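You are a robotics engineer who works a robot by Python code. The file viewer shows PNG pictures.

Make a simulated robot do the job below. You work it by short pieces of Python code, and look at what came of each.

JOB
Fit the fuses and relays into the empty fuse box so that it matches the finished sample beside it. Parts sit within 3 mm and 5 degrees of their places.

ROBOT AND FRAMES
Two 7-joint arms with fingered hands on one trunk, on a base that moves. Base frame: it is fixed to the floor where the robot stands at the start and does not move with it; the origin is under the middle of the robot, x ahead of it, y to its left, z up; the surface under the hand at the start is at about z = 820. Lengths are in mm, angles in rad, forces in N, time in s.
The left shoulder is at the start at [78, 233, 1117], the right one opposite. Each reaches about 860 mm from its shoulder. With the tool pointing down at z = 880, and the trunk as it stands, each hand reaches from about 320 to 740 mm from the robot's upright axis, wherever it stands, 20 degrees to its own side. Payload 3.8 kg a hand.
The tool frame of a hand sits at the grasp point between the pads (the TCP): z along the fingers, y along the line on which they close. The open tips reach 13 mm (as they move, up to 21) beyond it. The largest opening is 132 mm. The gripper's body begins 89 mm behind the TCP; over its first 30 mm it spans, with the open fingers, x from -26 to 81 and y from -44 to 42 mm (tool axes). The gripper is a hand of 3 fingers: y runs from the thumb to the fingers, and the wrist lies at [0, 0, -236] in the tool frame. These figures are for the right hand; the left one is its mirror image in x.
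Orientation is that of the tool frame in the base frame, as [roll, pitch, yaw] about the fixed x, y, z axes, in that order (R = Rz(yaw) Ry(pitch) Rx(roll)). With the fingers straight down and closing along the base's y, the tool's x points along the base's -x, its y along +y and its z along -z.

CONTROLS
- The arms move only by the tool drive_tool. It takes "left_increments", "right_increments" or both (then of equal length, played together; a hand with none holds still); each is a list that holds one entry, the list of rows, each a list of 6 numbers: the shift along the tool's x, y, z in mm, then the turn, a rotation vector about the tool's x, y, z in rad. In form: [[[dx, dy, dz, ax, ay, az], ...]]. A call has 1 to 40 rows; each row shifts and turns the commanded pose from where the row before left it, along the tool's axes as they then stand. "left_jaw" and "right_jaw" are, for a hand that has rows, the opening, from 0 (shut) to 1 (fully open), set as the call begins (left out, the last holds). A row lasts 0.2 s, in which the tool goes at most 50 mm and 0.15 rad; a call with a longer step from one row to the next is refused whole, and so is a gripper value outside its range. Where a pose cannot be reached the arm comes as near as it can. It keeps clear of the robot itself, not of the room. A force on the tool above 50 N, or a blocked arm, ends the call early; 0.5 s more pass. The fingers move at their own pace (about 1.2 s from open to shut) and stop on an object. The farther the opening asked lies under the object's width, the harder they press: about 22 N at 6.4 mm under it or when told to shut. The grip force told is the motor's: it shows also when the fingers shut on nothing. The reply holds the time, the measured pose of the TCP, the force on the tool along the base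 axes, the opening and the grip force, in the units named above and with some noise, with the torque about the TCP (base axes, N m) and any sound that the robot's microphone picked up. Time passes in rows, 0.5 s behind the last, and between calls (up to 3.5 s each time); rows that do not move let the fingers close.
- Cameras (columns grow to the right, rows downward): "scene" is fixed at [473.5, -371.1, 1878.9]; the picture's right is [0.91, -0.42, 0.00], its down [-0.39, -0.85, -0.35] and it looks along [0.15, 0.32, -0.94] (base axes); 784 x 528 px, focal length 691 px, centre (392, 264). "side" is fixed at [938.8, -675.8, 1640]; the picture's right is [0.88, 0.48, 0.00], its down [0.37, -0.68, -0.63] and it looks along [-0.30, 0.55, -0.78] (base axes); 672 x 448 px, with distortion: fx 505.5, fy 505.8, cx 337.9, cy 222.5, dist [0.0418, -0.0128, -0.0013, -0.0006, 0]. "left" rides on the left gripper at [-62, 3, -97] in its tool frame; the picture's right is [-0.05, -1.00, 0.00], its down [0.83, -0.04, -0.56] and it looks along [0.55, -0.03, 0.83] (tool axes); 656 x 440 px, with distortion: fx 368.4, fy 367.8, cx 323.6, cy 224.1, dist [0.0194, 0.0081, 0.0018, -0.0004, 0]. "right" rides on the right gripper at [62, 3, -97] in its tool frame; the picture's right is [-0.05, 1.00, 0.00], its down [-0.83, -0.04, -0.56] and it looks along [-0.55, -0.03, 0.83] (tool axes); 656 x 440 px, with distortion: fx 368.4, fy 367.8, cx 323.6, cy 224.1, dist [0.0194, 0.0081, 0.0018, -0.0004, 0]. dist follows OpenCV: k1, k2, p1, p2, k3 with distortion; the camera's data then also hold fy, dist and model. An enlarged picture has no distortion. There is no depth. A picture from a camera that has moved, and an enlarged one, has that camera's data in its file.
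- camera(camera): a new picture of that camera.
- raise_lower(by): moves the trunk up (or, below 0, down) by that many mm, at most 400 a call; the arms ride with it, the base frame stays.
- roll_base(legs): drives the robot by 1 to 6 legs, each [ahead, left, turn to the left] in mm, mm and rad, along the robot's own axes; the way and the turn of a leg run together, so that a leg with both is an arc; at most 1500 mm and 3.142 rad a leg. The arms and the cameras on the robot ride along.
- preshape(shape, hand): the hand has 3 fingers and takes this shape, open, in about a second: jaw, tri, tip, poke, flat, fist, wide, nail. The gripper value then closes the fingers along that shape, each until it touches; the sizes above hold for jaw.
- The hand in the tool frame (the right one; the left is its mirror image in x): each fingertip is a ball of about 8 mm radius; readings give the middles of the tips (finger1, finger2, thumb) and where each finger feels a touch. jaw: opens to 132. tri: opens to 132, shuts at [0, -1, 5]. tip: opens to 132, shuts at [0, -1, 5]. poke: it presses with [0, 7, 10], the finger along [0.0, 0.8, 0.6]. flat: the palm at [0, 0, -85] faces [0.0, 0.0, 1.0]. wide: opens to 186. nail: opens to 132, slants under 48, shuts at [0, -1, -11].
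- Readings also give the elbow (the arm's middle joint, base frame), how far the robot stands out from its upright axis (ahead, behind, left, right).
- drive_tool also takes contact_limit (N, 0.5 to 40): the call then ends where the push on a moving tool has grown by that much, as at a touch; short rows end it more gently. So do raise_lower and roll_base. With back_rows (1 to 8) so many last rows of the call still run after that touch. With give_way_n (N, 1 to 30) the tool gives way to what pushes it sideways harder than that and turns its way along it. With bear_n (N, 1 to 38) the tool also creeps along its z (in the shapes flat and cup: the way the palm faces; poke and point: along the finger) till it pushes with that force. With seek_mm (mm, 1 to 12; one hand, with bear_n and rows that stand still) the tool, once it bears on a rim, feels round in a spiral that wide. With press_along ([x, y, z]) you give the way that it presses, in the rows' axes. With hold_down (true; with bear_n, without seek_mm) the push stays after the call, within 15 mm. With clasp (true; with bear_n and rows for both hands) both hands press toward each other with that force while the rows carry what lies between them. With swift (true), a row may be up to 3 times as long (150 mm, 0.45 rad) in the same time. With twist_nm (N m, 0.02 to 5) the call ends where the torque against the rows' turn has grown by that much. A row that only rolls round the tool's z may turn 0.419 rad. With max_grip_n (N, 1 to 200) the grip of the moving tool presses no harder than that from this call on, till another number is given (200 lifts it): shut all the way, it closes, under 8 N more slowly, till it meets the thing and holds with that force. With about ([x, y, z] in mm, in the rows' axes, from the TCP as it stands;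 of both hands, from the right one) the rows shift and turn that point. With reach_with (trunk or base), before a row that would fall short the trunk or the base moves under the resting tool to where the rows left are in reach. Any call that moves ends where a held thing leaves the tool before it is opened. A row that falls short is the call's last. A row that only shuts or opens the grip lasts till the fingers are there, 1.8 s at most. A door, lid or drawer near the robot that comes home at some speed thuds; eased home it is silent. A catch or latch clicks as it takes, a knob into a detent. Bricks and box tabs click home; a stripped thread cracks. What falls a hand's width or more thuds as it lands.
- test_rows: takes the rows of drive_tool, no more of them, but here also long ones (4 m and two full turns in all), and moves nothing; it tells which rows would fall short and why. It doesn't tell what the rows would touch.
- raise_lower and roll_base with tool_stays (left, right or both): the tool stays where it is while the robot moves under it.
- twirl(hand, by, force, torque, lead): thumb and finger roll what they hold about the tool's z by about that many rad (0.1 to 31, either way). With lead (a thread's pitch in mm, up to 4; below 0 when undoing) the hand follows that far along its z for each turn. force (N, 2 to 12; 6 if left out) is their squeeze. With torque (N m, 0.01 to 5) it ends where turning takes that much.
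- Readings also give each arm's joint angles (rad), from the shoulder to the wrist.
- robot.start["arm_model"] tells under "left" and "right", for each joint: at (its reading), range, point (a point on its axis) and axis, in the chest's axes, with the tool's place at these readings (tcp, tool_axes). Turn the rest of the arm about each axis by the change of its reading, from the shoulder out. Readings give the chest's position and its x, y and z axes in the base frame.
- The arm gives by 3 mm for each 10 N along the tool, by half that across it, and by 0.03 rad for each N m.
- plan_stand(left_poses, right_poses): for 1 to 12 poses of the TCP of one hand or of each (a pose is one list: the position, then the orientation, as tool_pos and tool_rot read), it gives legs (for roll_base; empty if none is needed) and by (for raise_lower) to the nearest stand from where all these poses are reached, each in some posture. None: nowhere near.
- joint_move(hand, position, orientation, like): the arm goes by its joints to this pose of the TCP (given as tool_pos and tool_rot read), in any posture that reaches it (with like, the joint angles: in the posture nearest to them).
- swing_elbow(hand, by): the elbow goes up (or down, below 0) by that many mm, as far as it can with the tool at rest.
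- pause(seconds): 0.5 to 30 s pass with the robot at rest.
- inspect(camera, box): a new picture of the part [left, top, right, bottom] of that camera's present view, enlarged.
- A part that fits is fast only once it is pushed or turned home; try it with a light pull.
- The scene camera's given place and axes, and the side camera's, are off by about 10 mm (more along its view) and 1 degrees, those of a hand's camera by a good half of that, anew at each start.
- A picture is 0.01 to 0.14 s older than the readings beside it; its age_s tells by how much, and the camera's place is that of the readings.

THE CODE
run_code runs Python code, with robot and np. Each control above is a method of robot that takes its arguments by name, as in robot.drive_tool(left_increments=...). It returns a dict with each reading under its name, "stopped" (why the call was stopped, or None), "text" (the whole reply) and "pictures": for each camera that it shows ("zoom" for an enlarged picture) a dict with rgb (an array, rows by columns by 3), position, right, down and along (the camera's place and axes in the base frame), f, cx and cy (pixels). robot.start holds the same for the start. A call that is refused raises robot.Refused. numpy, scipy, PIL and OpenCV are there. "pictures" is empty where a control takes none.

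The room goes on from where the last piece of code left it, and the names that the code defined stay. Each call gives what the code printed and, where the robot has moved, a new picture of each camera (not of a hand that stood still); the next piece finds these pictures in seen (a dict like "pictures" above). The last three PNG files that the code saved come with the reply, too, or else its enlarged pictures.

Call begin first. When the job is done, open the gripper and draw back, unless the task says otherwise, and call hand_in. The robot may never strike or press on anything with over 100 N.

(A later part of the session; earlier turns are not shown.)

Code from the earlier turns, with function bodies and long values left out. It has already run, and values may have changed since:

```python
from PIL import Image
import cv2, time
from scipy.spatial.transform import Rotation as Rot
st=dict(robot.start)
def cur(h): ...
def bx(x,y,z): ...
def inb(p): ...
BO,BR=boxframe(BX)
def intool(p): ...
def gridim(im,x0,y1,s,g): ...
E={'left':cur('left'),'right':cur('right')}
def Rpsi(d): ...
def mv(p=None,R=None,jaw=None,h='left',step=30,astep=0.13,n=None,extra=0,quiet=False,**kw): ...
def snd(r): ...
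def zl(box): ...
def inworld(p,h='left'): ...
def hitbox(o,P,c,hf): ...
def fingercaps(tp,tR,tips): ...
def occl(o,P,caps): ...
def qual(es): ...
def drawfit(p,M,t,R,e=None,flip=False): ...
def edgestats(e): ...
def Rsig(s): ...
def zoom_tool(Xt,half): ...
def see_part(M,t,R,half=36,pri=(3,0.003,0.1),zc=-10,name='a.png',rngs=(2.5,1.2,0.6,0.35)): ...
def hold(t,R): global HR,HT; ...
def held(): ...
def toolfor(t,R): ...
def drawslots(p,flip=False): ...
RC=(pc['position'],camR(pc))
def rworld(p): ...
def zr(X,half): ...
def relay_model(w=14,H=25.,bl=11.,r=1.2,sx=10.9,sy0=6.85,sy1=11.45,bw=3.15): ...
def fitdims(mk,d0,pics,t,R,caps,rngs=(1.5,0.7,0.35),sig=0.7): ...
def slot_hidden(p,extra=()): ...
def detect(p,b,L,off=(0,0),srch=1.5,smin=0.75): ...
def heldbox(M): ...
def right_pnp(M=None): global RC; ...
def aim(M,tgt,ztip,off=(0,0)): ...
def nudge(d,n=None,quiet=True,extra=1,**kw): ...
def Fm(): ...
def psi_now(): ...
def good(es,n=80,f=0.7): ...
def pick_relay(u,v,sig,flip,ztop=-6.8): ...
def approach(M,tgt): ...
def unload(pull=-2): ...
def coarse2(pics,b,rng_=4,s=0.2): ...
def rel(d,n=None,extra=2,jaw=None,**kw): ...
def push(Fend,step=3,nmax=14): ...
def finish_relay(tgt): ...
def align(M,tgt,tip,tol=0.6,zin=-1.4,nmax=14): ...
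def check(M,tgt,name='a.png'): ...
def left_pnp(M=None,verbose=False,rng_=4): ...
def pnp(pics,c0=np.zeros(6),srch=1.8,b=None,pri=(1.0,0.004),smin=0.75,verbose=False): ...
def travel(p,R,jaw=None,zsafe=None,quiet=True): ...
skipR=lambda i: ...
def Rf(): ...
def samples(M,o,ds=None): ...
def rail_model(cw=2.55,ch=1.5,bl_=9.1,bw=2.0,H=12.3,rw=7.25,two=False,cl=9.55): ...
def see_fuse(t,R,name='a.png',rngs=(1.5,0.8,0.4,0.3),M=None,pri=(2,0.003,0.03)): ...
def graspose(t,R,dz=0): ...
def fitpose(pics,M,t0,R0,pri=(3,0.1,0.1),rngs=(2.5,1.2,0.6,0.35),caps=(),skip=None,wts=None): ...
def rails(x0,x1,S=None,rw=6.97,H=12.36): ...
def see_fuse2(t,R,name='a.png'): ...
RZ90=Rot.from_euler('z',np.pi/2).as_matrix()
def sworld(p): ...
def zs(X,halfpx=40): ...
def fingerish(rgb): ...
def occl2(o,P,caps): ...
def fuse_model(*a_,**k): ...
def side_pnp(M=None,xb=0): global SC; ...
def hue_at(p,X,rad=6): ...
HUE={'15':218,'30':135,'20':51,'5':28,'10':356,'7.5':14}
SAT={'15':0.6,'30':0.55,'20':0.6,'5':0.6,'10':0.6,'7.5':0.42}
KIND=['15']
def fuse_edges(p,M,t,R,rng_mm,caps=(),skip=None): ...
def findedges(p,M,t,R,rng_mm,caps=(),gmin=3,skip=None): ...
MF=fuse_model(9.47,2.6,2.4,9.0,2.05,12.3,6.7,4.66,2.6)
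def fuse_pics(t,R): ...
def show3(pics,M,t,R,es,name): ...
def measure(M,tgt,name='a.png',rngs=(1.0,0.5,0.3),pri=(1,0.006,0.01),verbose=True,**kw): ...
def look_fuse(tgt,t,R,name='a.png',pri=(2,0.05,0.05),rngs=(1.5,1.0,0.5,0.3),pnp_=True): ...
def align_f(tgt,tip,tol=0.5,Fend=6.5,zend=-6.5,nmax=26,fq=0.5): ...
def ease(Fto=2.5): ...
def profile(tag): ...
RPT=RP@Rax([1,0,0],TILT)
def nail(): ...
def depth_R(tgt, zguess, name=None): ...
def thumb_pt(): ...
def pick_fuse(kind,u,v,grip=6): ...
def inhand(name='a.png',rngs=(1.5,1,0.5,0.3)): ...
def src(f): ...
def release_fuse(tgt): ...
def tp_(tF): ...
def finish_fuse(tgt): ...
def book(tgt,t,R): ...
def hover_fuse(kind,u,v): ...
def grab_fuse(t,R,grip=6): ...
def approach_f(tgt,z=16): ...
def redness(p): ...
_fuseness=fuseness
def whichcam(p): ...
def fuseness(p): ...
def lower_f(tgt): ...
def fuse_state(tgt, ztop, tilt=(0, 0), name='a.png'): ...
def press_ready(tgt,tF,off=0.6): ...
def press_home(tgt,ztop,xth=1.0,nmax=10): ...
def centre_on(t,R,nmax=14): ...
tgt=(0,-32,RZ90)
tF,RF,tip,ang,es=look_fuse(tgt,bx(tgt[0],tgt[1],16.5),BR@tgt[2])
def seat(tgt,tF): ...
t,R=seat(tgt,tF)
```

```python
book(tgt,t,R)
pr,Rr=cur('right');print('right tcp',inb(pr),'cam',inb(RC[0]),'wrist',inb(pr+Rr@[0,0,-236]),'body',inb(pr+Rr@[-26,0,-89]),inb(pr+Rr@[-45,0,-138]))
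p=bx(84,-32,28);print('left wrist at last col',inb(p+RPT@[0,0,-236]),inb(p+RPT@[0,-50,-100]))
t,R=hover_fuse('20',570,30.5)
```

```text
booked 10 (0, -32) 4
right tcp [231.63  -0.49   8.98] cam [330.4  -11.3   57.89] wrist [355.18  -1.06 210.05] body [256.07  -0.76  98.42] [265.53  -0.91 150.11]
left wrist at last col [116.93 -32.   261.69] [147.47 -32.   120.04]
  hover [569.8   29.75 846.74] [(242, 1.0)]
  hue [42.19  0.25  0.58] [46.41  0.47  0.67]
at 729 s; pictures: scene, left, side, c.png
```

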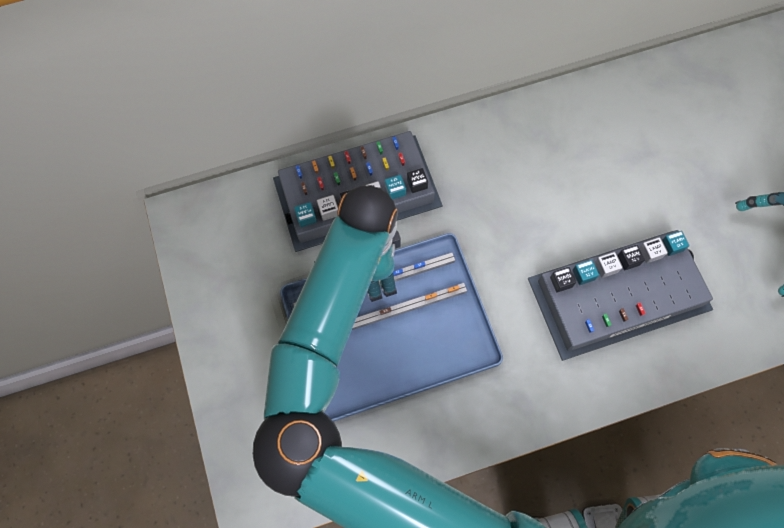

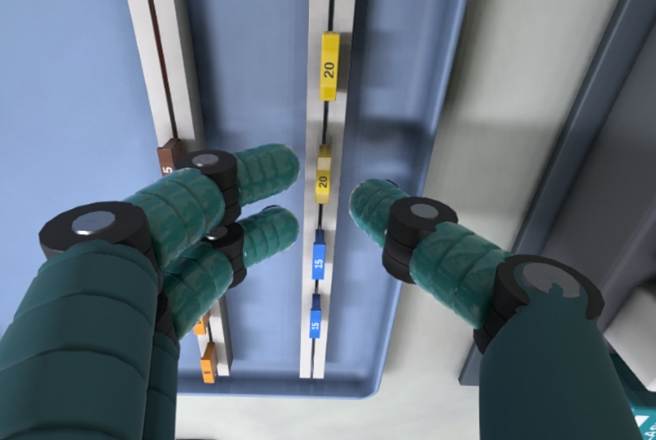

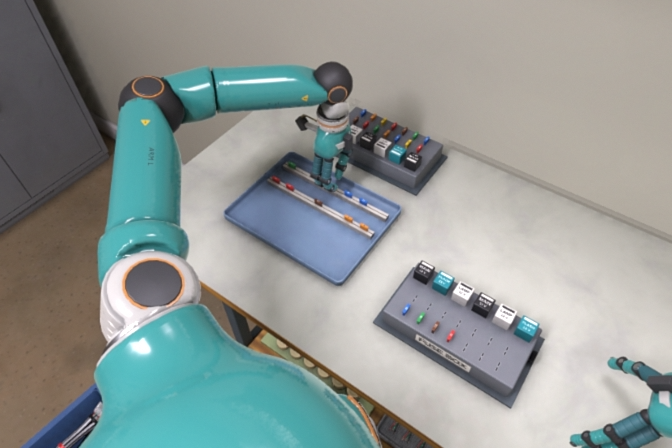

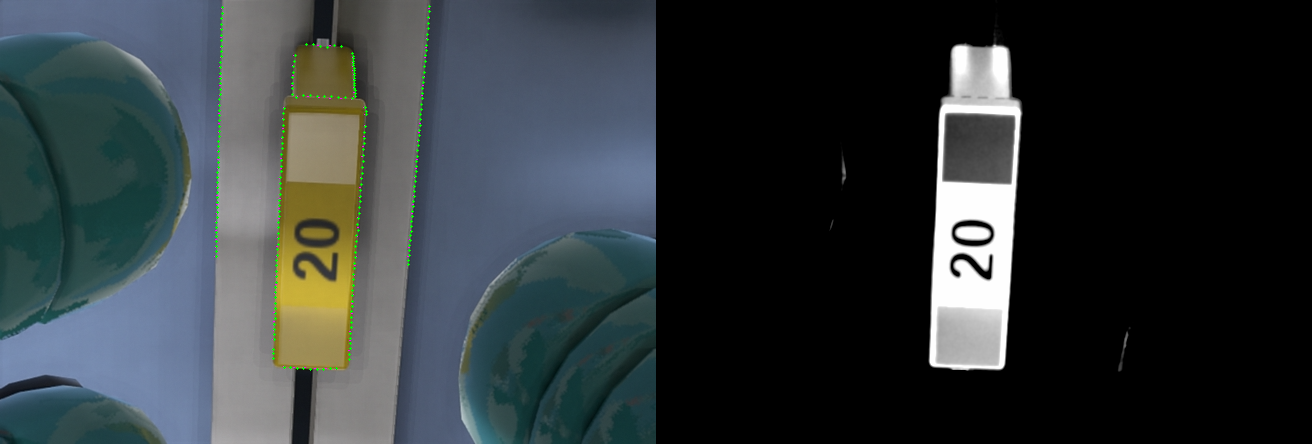

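```python
GD=2.2
grab_fuse(t,R)
```

```text
fuse uvz [569.9   31.04 847.24] yaw 180.13 rail True 847.23 [(245, 0.88)] [(144, 1.0)]
     dt [ 0.1  -1.29  2.5 ]
  fuse uvz [569.71  31.06 847.32] yaw 180.04 rail True 847.32 [(246, 0.89)] [(144, 0.87)]
     dt [-0.15 -0.6   0.42]
  left to go [-0.15 -0.6   0.42] F [ 0.07 -0.03 -0.15]
  pre [0.15 0.15 1.85]
  grip 0.0 5.9 [[-12.3, 9.4, 5.0], [12.2, 8.1, 4.6], [0.0, -8.2, 3.3]] [[-10.0, 2.5, 3.8], [9.6, 3.1, 2.9], [0.1, -3.3, 4.9]] [0.03 1.15 0.34]
  inhand [0.1  1.38 1.2 ] [ 4.76 -0.21  0.69] [(96, 0.9)] 0.0 6.1
  inhand [0.09 1.36 1.18] [ 5.24 -0.22  0.39] [(94, 0.91)] 0.0 6.2
  held 6.2 [[-12.3, 9.4, 5.0], [12.2, 8.1, 4.6], [0.0, -8.2, 3.3]]
at 736 s; pictures: scene, left, side, b.png, a.png
```

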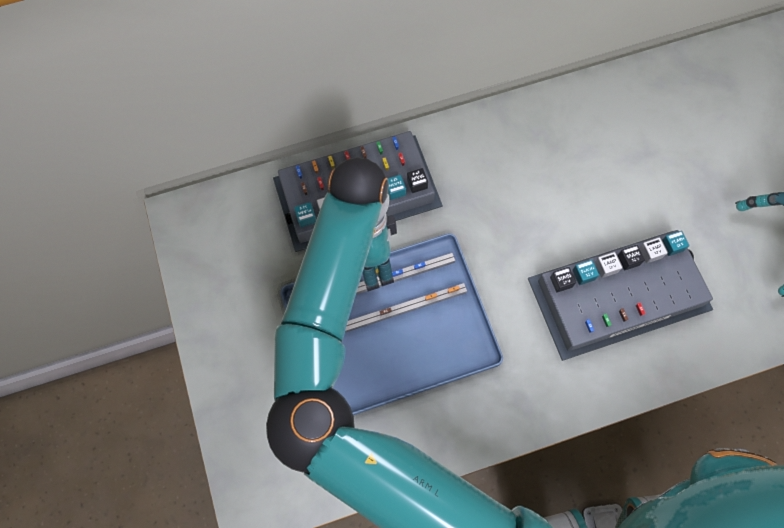

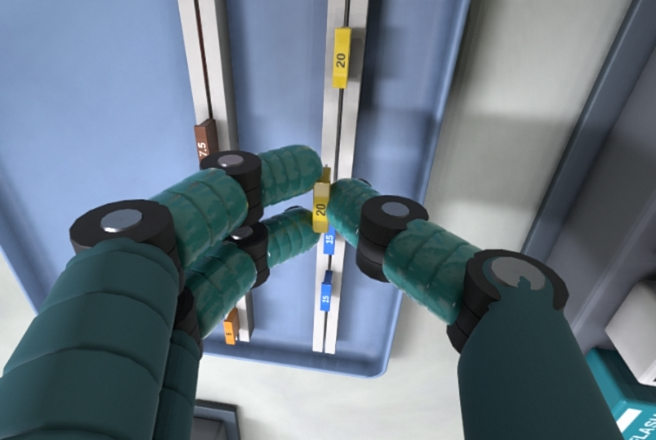

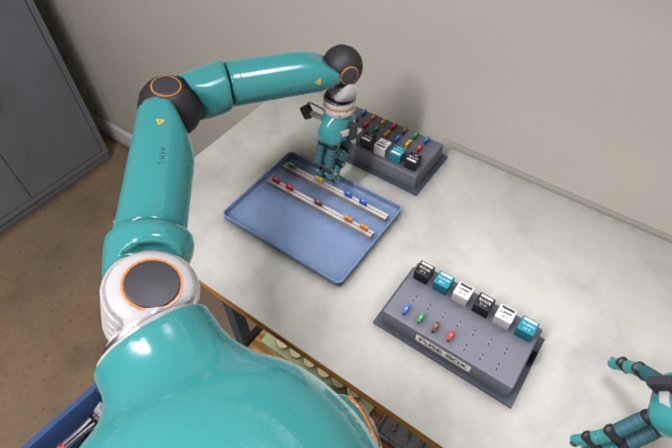

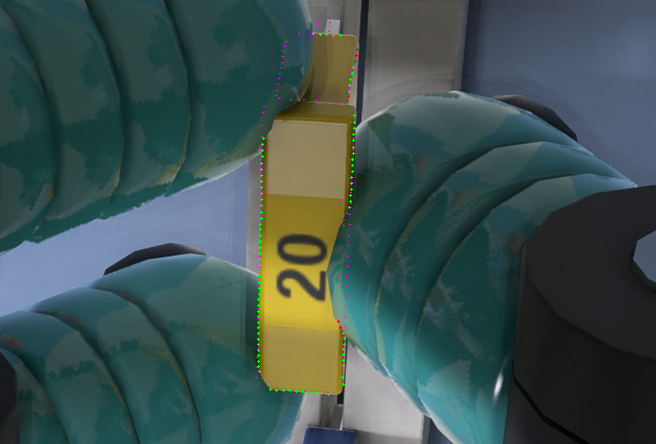

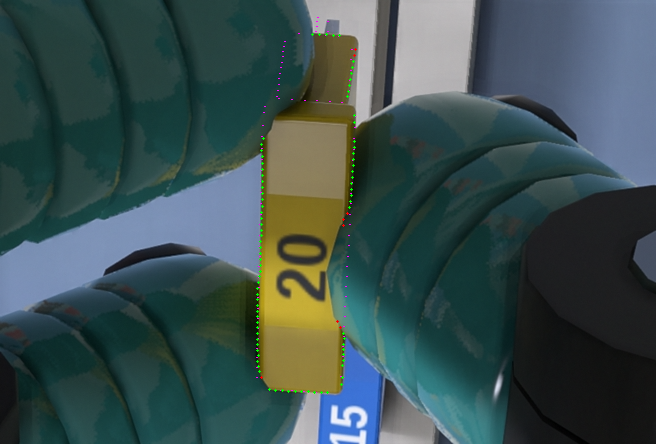

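```python
tgt=(28,-32,RZ90)
tip,ang,es=approach_f(tgt);good(es,60,0.7)
tip,ang,es=lower_f(tgt)
```

```text
(18, 0.017)
  tip [ 1.72  0.44 19.35] ang [-0.87 -0.48  1.14] inhand [-0.56  1.12 -0.02] q [(95, 0.93), (98, 0.78), (92, 0.79)] 18 20
0.0 5.9 [[-12.3, 9.4, 5.0], [12.2, 8.1, 4.6], [0.0, -8.2, 3.3]]
  tip [-1.19 -1.05  8.46] ang [ 0.11  0.61 -0.38] inhand [-0.5   1.1  -0.05] q [(94, 0.89), (97, 0.64), (90, 0.91)] 17 20
  tip [0.45 0.57 2.07] ang [0.31 0.05 0.21] inhand [-0.45  1.12 -0.  ] q [(91, 0.9), (99, 0.52), (89, 0.97)] 17 22
at 744 s; pictures: scene, left, side, a.png
```

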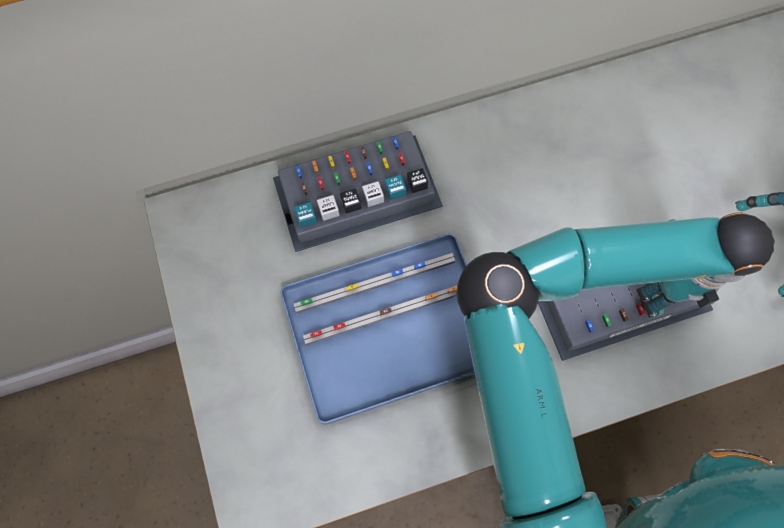

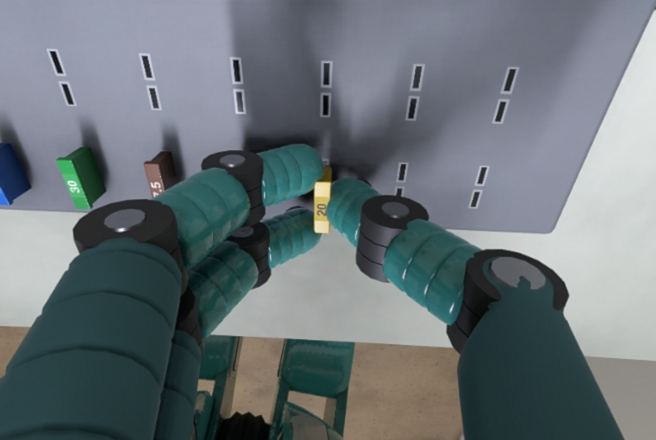

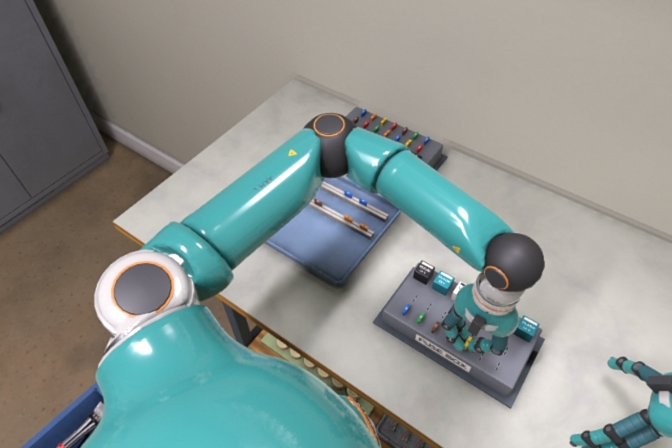

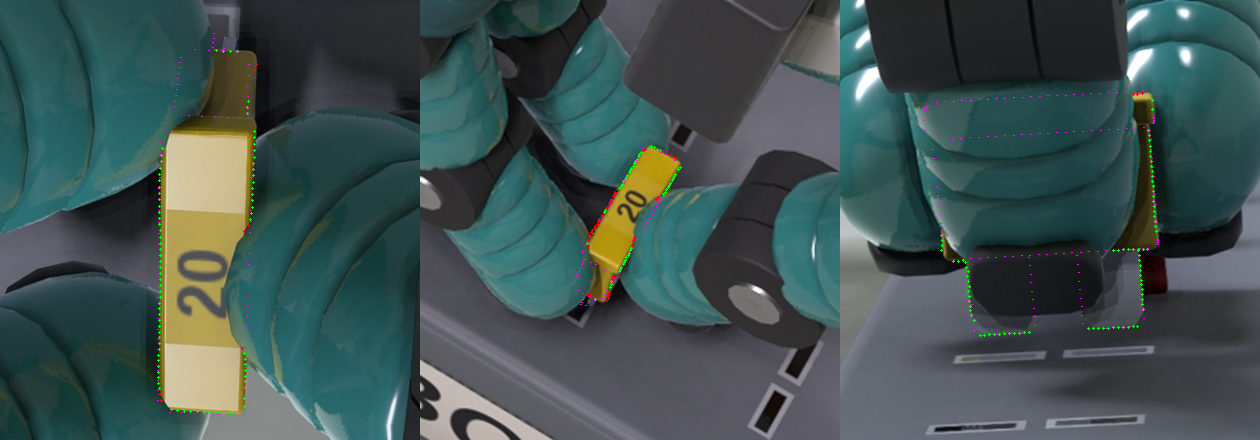

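```python
def chroma(p,h):
    im=cv2.GaussianBlur(np.ascontiguousarray(p['rgb']).astype(np.float32),(0,0),0.7);h=np.radians(h)
    return ((im[...,0]-0.5*im[...,1]-0.5*im[...,2])*np.cos(h)+0.866*(im[...,1]-im[...,2])*np.sin(h))/(im.mean(2)+25)
def fuseness(p):
    k=KIND[0];cam=whichcam(p);key='_r'+k
    if key in p: return p[key]
    if k=='7.5': lo,hi={'left':(-0.02,0.12),'side':(0.14,0.4),'right':(0.02,0.22)}[cam];f=np.clip((redness(p)-lo)/(hi-lo),0,1)
    elif k in('20','5','10') and cam=='left': f=np.clip((chroma(p,HUE[k])-0.0)/0.25,0,1)
    elif k=='30' and cam=='left':
        s_=SAT[k];SAT[k]=0.33;f=_fuseness(p);SAT[k]=s_
    else: f=_fuseness(p)
    p[key]=f.astype(np.float32);return p[key]
tip,ang,es=measure(MF,tgt,pri=(1.5,0.04,0.02),rngs=(1,0.7,0.5,0.3))
t,R=held();pz=fuse_pics(t,R)[0]
Image.fromarray(cv2.resize(np.hstack([drawfit(pz,MF,t,R)[:220,228:428],np.dstack([(fuseness(pz)*255).astype(np.uint8)]*3)[:220,228:428]]),None,fx=3,fy=3)).save('b.png')
```

```text
tip [1.21 0.61 2.18] ang [ 0.19 -2.37  0.17] inhand [-0.55  1.16 -0.11] q [(97, 0.92), (91, 0.58), (89, 0.88)] 17 22
at 744 s; pictures: a.png, b.png
```

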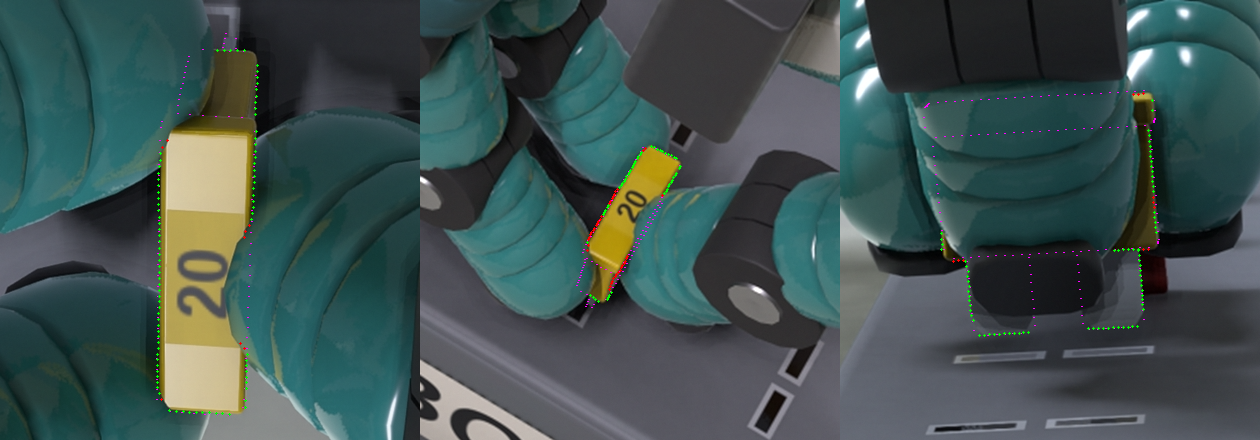

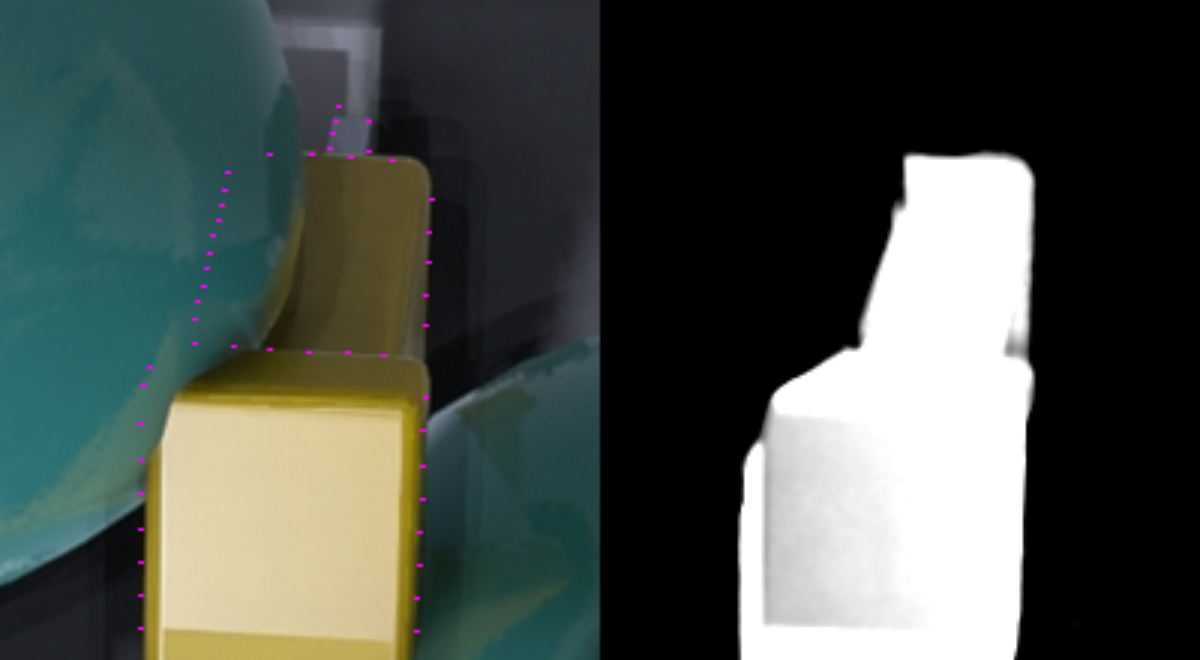

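```python
print(side_pnp(MF,28))
r=mv(*aim(MF,tgt,2.2),step=2,extra=2,contact_limit=5,quiet=True)
tip,ang,es=measure(MF,tgt,pri=(1.5,0.02,0.02))
tip=align_f(tgt,tip,tol=0.4,Fend=6.5)
print(tip,Fm(),st['left_touch'],st['left_fingertips'],st['left_grasp_force'])
```

```text
(10, 0.027, [-0.01, 0.01])
  tip [-0.92 -0.11  3.28] ang [ 0.13  0.38 -0.06] inhand [-0.53  1.14 -0.17] q [(97, 0.93), (97, 0.75), (83, 0.86)] 17 16
  d [ 0.6   0.07 -1.43] F [-0.12 -0.16 -0.44]  tip [0.52 0.55 0.99] ang [0.4  0.06 0.04] inhand [-0.46  1.15  0.02] q [(97, 0.93), (99, 0.68), (85, 0.74)] 17 16
  d [-0.34 -0.36 -0.06] F [-0.22  0.43  0.3 ]  tip [ 0.19 -0.39  1.09] ang [ 0.55  0.22 -0.07] inhand [-0.47  1.15 -0.1 ] q [(98, 0.92), (98, 0.7), (82, 0.79)] 16 18
  d [-0.06  0.14 -1.89] F [-0.01 -0.05  0.6 ]  tip [ 0.   -0.18  0.16] ang [ 0.75  0.12 -0.32] inhand [-0.48  1.23 -0.24] q [(99, 0.92), (98, 0.68), (62, 0.97)] 18 15
  d [-0.    0.06 -1.3 ] F [-0.29 -0.31  2.44]  tip [ 0.02 -0.14 -0.93] ang [ 1.15 -0.07 -0.23] inhand [-0.49  1.31 -0.46] q [(97, 0.92), (99, 0.69), (58, 0.98)] 18 15
  d [-0.01  0.07 -1.5 ] F [-0.4   0.1   3.72]  tip [ 0.05 -0.18 -1.41] ang [ 1.08 -0.13 -0.16] inhand [-0.53  1.27 -0.68] q [(100, 0.91), (102, 0.73), (55, 0.95)] 18 17
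  d [-0.02  0.09 -1.5 ] F [-0.82  0.09  6.06]  tip [ 0.03 -0.28 -2.1 ] ang [ 1.42  0.18 -0.17] inhand [-0.48  1.26 -0.98] q [(104, 0.91), (105, 0.7), (51, 0.82)] 19 16
  d [-0.12  0.01 -2.  ] F [-0.57  0.39  8.09]  tip [ 0.04 -0.18 -2.66] ang [ 1.51  0.61 -0.26] inhand [-0.53  1.3  -1.2 ] q [(104, 0.93), (104, 0.74), (47, 0.85)] 19 16
[ 0.04 -0.18 -2.66] [-0.57  0.39  8.09] [[-9.7, 3.3, 4.8], [8.6, 3.0, 4.2], [1.2, -3.2, 5.8]] [[-12.3, 9.4, 5.0], [12.2, 8.1, 4.6], [0.0, -8.2, 3.3]] 6.3
at 750 s; pictures: scene, left, side, a.png
```

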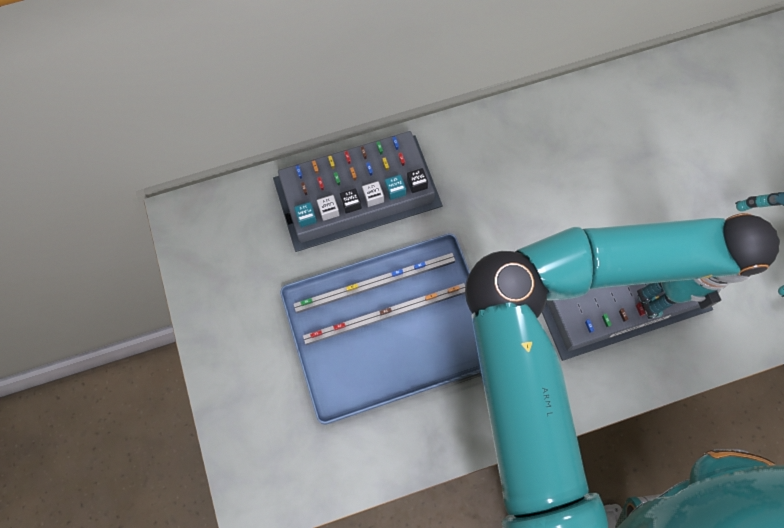

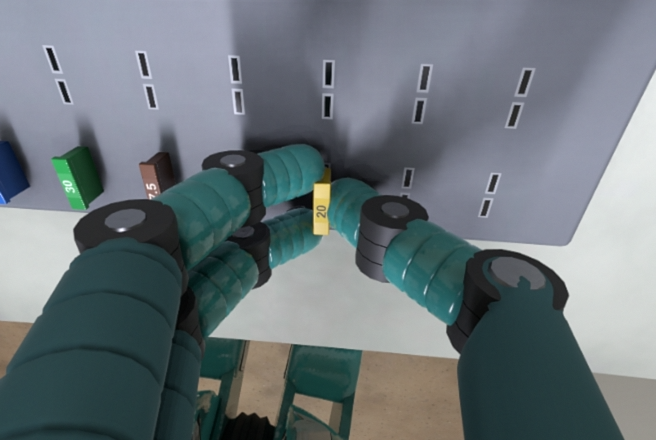

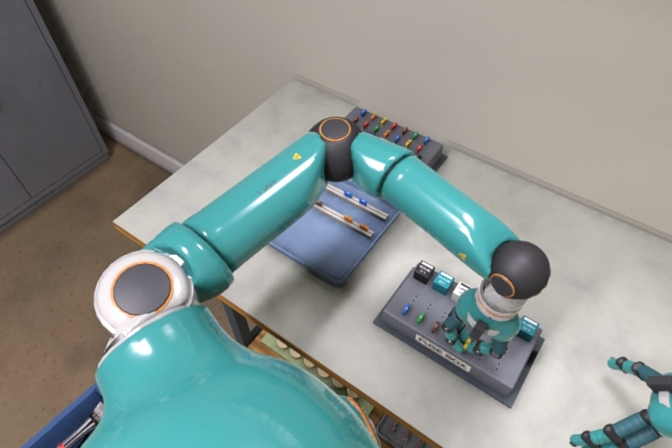

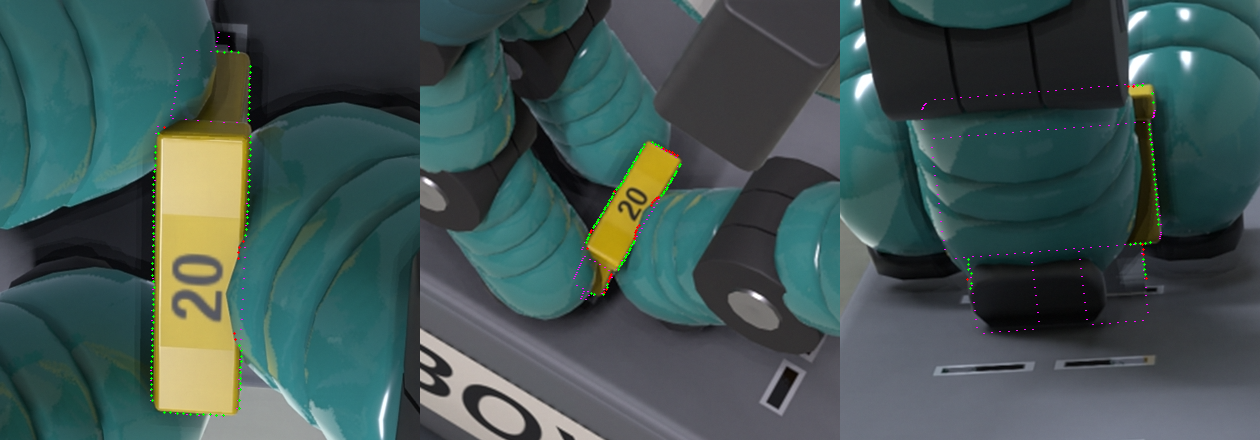

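```python
def release_and_seat(tgt):
    t,R=release_fuse(tgt)
    tF,RF,tip,ang,es=look_fuse(tgt,bx(tgt[0],tgt[1],inb(t)[2]),BR@tgt[2],name='b.png')
    assert tip[2]<-1.4 and abs(ang[1])<5 and abs(ang[0])<6 and qual(es)[0][1]>0.6,'check the fuse'
    return seat(tgt,tF)
t,R=release_and_seat(tgt)
```

```text
ease [[-0.7, 0.1, 5.2], [-0.9, 0.3, 3.4], [-0.2, 0.8, 0.8]]
  open 8.1 [[-12.1, 11.8, 5.6], [12.0, 12.4, 4.6], [0.1, -13.4, 4.7]] [None, None, [1.9, -16.4, 14.8]] [ 0.63 -0.01  1.9 ]
  up [-0.17  0.28  0.39] None
  look tip [ 0.16 -0.21 -2.66] top [-0.02 -0.16 16.34] ang [-0.15 -0.54 -0.11] [(134, 1.0), (138, 0.83), (145, 0.7)]
  thumb err [ 0.28 -0.54  1.26] [0.7, -1.9, 2.2] [-0.11  0.05 -0.14]
  touch [0.31 0.22 1.74] [ 0.22 -0.01 -0.41]
  touch [ 1.2  -0.06  0.78] [-0.09  0.34  0.61]
  touch [ 1.36 -0.06  0.53] [0.3  0.18 1.91]
  d 0.42 -1.8 F [0.38 0.02 5.01] th [ 0.71 -0.22 16.56] top [-0.   -0.11 16.37] 79 
  d 0.77 -1.8 F [ 0.24 -0.03  7.  ] th [ 1.28 -0.33 16.15] top [-0.   -0.19 16.2 ] 81 
  d 0.25 -1.8 F [-0.01 -0.8   8.68] th [ 2.11  0.   14.12] top [-0.    0.11 14.15] 75 
  d -0.2 -1.8 F [ 0.08 -0.88  6.42] th [ 1.83  0.32 12.97] top [-0.    0.29 12.99] 68 {'heard': 'snap'}
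  d -0.05 -1.8 F [-0.65 -1.13  7.63] th [ 1.95  0.27 11.88] top [-0.   -0.01 11.49] 30 
  snapped True
  look tip [ 0.24  0.23 -6.94] top [-0.16  0.3  12.05] ang [-0.2  -1.2  -0.18] [(119, 1.0), (120, 0.78), (89, 0.53)]
at 771 s; pictures: scene, left, side, b.png, a.png
```

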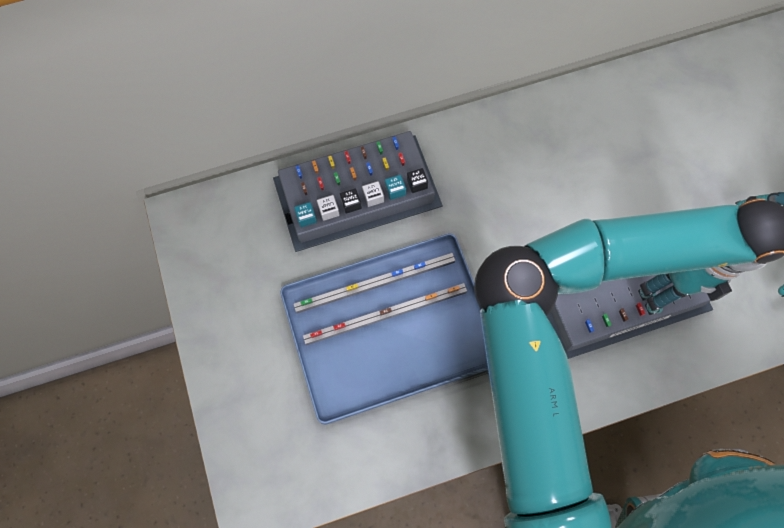

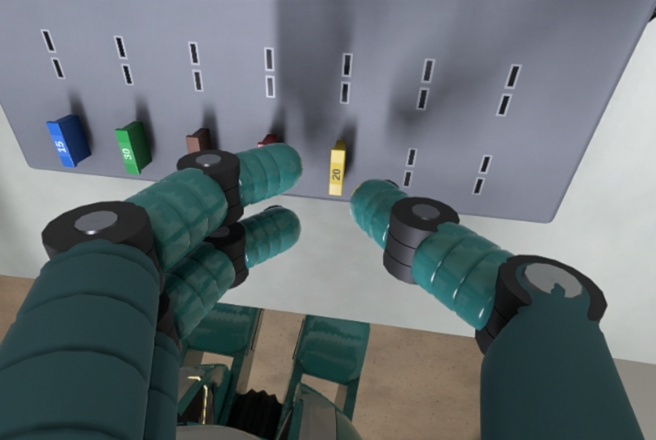

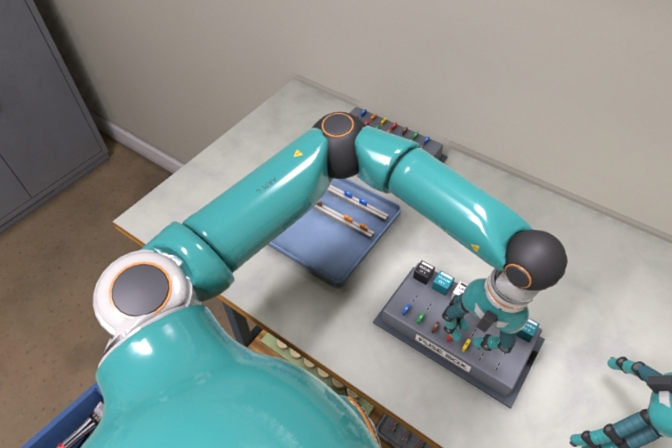

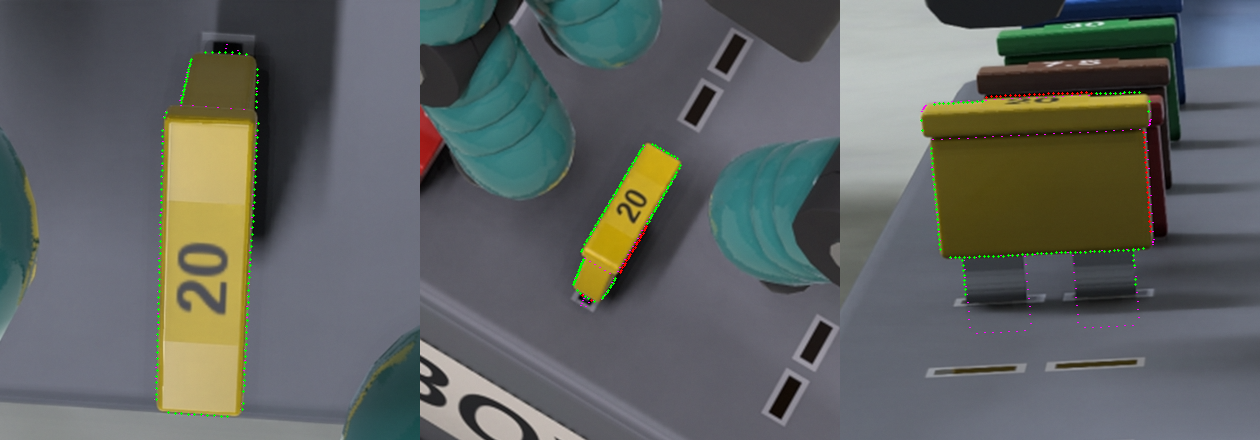

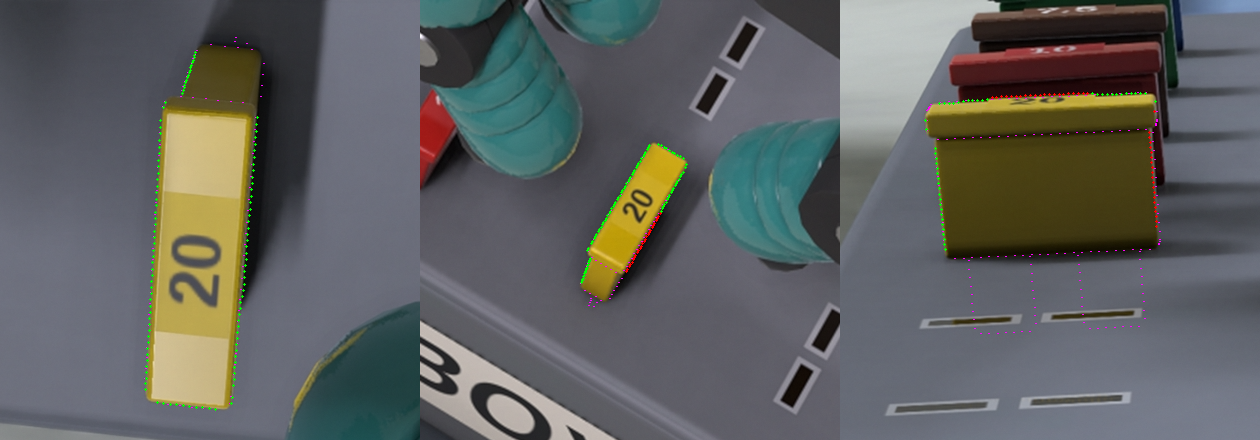

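```python
book(tgt,t,R)
t,R=hover_fuse('5',685,-24.5)
grab_fuse(t,R)
```

```text
booked 20 (28, -32) 5
  hover [685.31 -24.67 847.27] [(232, 1.0)]
  hue [22.5   0.43  0.35] [26.72  0.62  0.6 ]
  fuse uvz [684.94 -24.7  846.64] yaw 179.98 rail True 846.63 [(216, 0.83)] [(143, 0.91)]
     dt [-0.36  0.02  3.64]
  fuse uvz [684.38 -25.98 847.17] yaw 179.91 rail True 847.16 [(208, 0.9)] [(144, 0.85)]
     dt [-0.72  1.3   0.2 ]
  fuse uvz [684.43 -25.47 847.32] yaw 179.83 rail True 847.31 [(213, 0.82)] [(144, 0.84)]
     dt [-0.37  0.24 -0.04]
  left to go [-0.37  0.24 -0.04] F [-0.16  0.    0.18]
  pre [-0.08  1.05  1.52]
  grip 0.8 6.1 [[-11.7, 7.9, 5.4], [11.9, 7.8, 5.7], [0.4, -8.8, 3.9]] [[-9.9, 1.9, 3.2], [9.7, 2.4, 6.3], [0.1, -2.3, 3.4]] [-0.11 -0.13  0.05]
  inhand [0.14 0.55 0.61] [ 2.27 -0.54 -1.47] [(84, 0.74)] 0.7 6.3
  inhand [0.07 0.58 0.57] [-2.4  -0.25 -0.45] [(75, 0.83)] 0.7 6.3
  held 6.3 [[-11.7, 7.9, 5.4], [12.0, 7.4, 5.1], [0.4, -8.8, 3.9]]
at 785 s; pictures: scene, left, side, c.png, b.png, a.png
```

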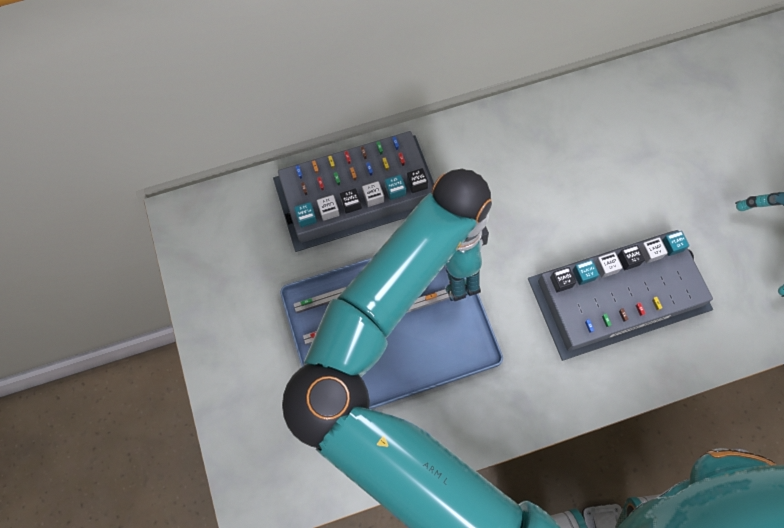

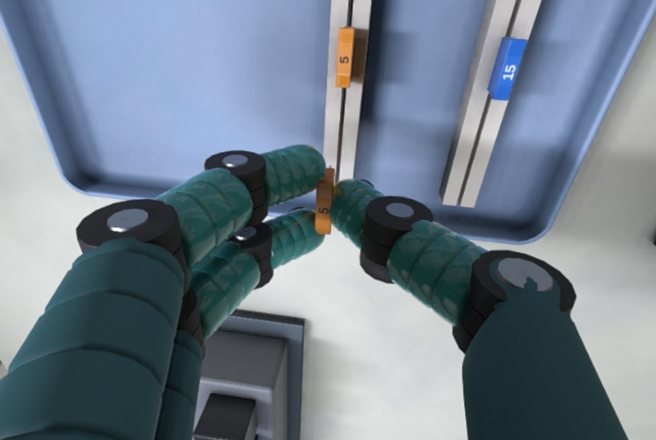

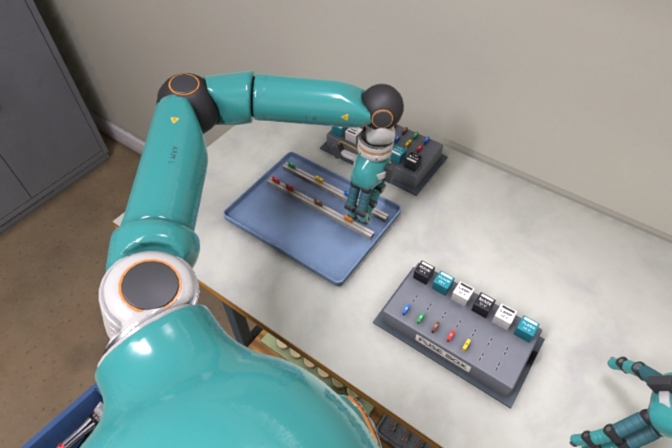

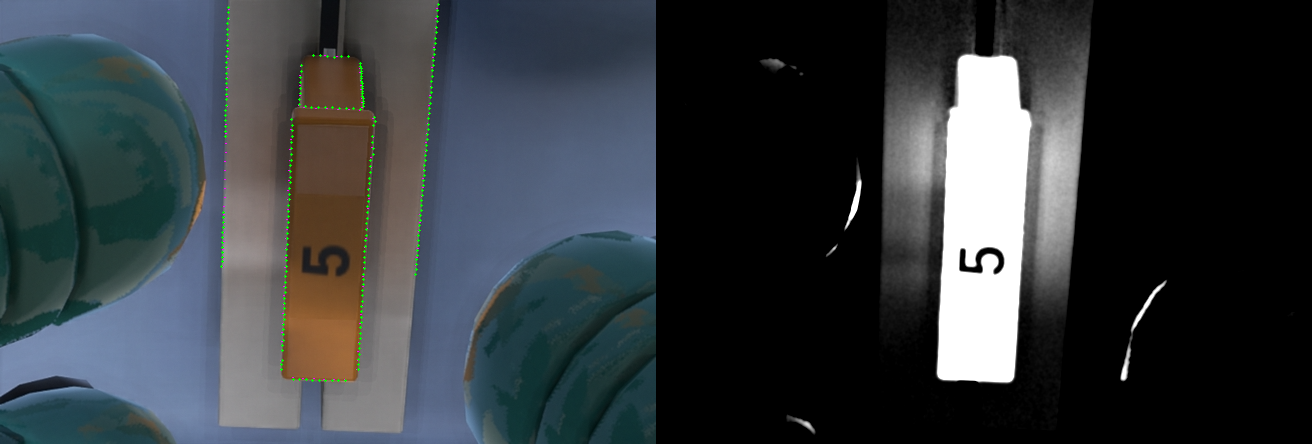

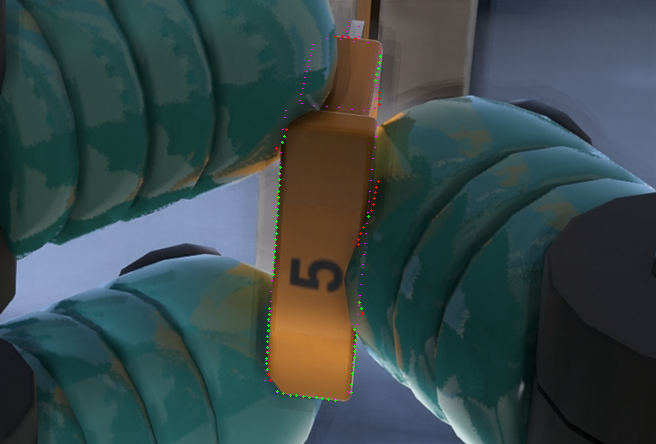

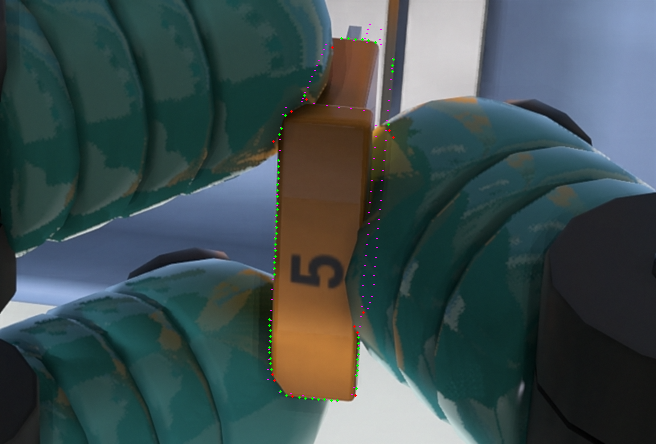

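```python
_fu2=fuseness
def fuseness(p):
    k=KIND[0];key='_r'+k
    if key not in p and k=='5' and whichcam(p)=='left': p[key]=np.clip((chroma(p,HUE[k])-0.06)/0.28,0,1).astype(np.float32)
    return _fu2(p)
HR=E['left'][1].T@Rf()@Rot.from_rotvec(np.radians([3,-0.5,-1.0])).as_matrix()
tgt=(56,-32,RZ90)
tip,ang,es=approach_f(tgt);good(es,60,0.7)
tip,ang,es=lower_f(tgt)
```

```text
(15, 0.018)
  tip [ 0.2   2.23 17.1 ] ang [ 2.43  1.99 -4.89] inhand [-0.76 -0.03 -0.58] q [(123, 0.89), (106, 0.75), (82, 0.68)] 15 18
0.1 3.9 [[-11.8, 7.4, 4.5], [12.0, 7.4, 5.1], [0.0, -9.7, 4.5]]
  tip [-0.35 -0.8   9.63] ang [-0.72 -0.07 -0.06] inhand [-0.78 -0.04 -0.57] q [(122, 0.89), (110, 0.75), (81, 0.94)] 12 19
  tip [ 0.46 -0.24  3.28] ang [-0.09 -0.52  0.74] inhand [-0.87  0.34 -0.68] q [(121, 0.88), (107, 0.77), (78, 0.95)] 11 18
at 793 s; pictures: scene, left, side, a.png
```

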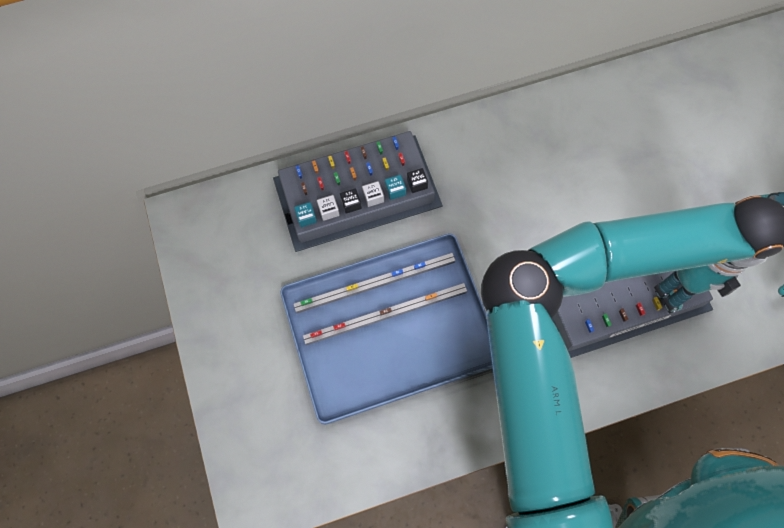

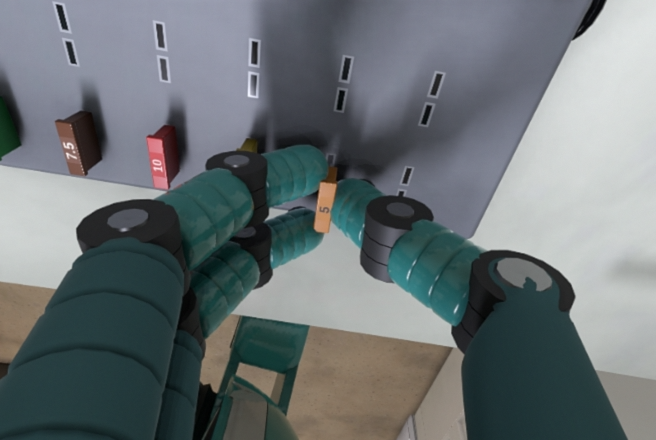

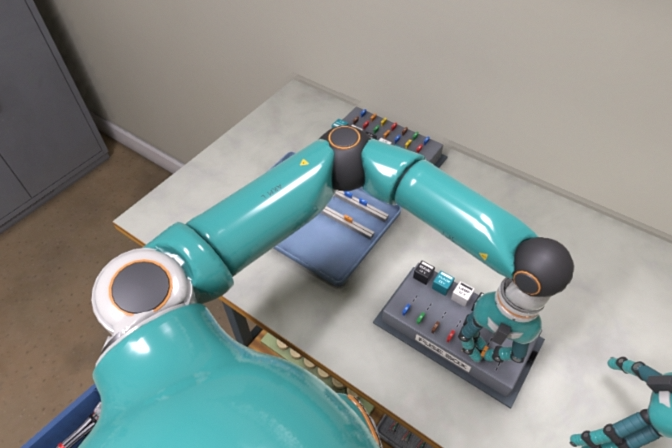

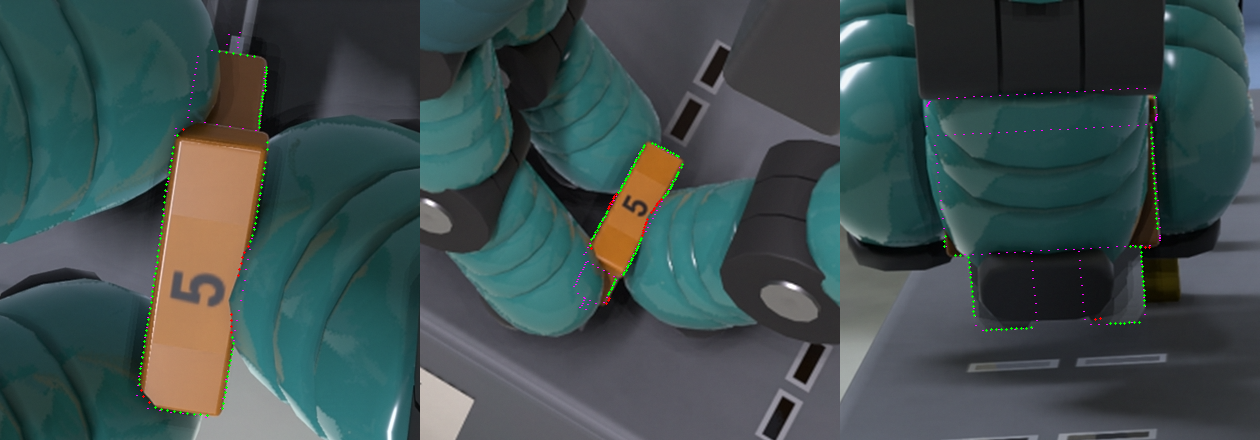

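```python
tip=align_f(tgt,tip,tol=0.4,Fend=6.5)
print(tip,Fm(),st['left_touch'],st['left_fingertips'],st['left_grasp_force'])
```

```text
d [-0.3   0.15 -1.43] F [-0.26  0.29 -0.09]  tip [-0.52 -0.02  2.18] ang [-0.08 -0.72  0.93] inhand [-0.85  0.39 -0.67] q [(121, 0.89), (107, 0.69), (80, 0.91)] 10 18
  d [ 0.34  0.01 -0.77] F [ 0.17  0.4  -0.14]  tip [-0.53  0.03  1.16] ang [-0.03 -0.85  0.93] inhand [-0.84  0.4  -0.69] q [(122, 0.88), (107, 0.67), (74, 0.91)] 11 18
  d [ 0.24 -0.02 -0.16] F [ 0.18 -0.38 -0.04]  tip [-0.47  0.01  1.22] ang [ 0.01 -0.83  0.94] inhand [-0.86  0.39 -0.71] q [(121, 0.89), (108, 0.73), (79, 0.84)] 11 15
  d [ 0.21 -0.   -0.19] F [ 0.26 -0.28 -0.15]  tip [-0.8  -0.98  1.23] ang [ 0.08 -0.77  0.95] inhand [-0.84  0.4  -0.71] q [(120, 0.9), (107, 0.7), (80, 0.74)] 11 15
  d [ 0.36  0.44 -0.2 ] F [-0.06  0.   -0.01]  tip [ 0.01 -0.47  1.24] ang [ 0.05 -0.72  0.86] inhand [-0.83  0.39 -0.69] q [(121, 0.88), (109, 0.68), (77, 0.9)] 11 17
  d [-0.    0.16 -2.04] F [-0.35 -0.63  0.79]  tip [0.02 0.23 0.06] ang [-0.4  -0.61  0.11] inhand [-0.81  0.45 -0.76] q [(123, 0.9), (109, 0.63), (58, 0.91)] 11 16
  d [-0.01 -0.08 -1.3 ] F [-0.26 -0.2   1.44]  tip [-0.81 -0.02 -0.85] ang [ 0.13 -1.24 -0.24] inhand [-1.4   1.13 -1.46] q [(121, 0.78), (107, 0.7), (53, 0.58)] 11 17
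  d [0.57 0.02 0.65] F [-0.23  0.65  0.49]  tip [ 0.13 -0.07 -0.95] ang [ 0.7  -0.22 -0.02] inhand [-1.32  0.66 -1.12] q [(127, 0.87), (105, 0.67), (52, 0.92)] 11 17
  d [-0.07  0.03 -1.5 ] F [-0.68 -0.2   2.33]  tip [-0.09  0.06 -1.28] ang [ 0.31 -0.38 -0.28] inhand [-1.26  1.27 -1.39] q [(123, 0.9), (104, 0.67), (49, 0.86)] 10 18
  d [ 0.04 -0.03 -1.5 ] F [-1.11  0.41  4.25]  tip [-0.12  0.07 -1.68] ang [ 0.41  3.43 -0.21] inhand [-1.4   0.7  -1.87] q [(117, 0.92), (101, 0.67), (50, 0.94)] 10 16
  d [-0.17  0.06 -2.  ] F [-1.08 -0.63  6.44]  tip [-0.14  0.08 -2.02] ang [-2.91  4.39 -0.38] inhand [-1.73  0.67 -2.18] q [(85, 0.91), (103, 0.72), (56, 0.96)] 10 15
  d [-0.16 -0.09 -2.  ] F [-0.98 -0.41  8.99]  tip [-0.19 -0.07 -2.13] ang [-3.79  4.52 -0.5 ] inhand [-1.9   0.94 -2.34] q [(82, 0.9), (102, 0.76), (56, 0.95)] 10 16
[-0.19 -0.07 -2.13] [-0.98 -0.41  8.99] [[-12.2, 1.8, 4.9], [7.0, 4.4, 4.9], [-3.8, -4.1, 7.5]] [[-12.1, 8.0, 5.0], [12.0, 7.4, 5.1], [-0.4, -7.5, 4.0]] 5.8
at 803 s; pictures: scene, left, side, a.png
```

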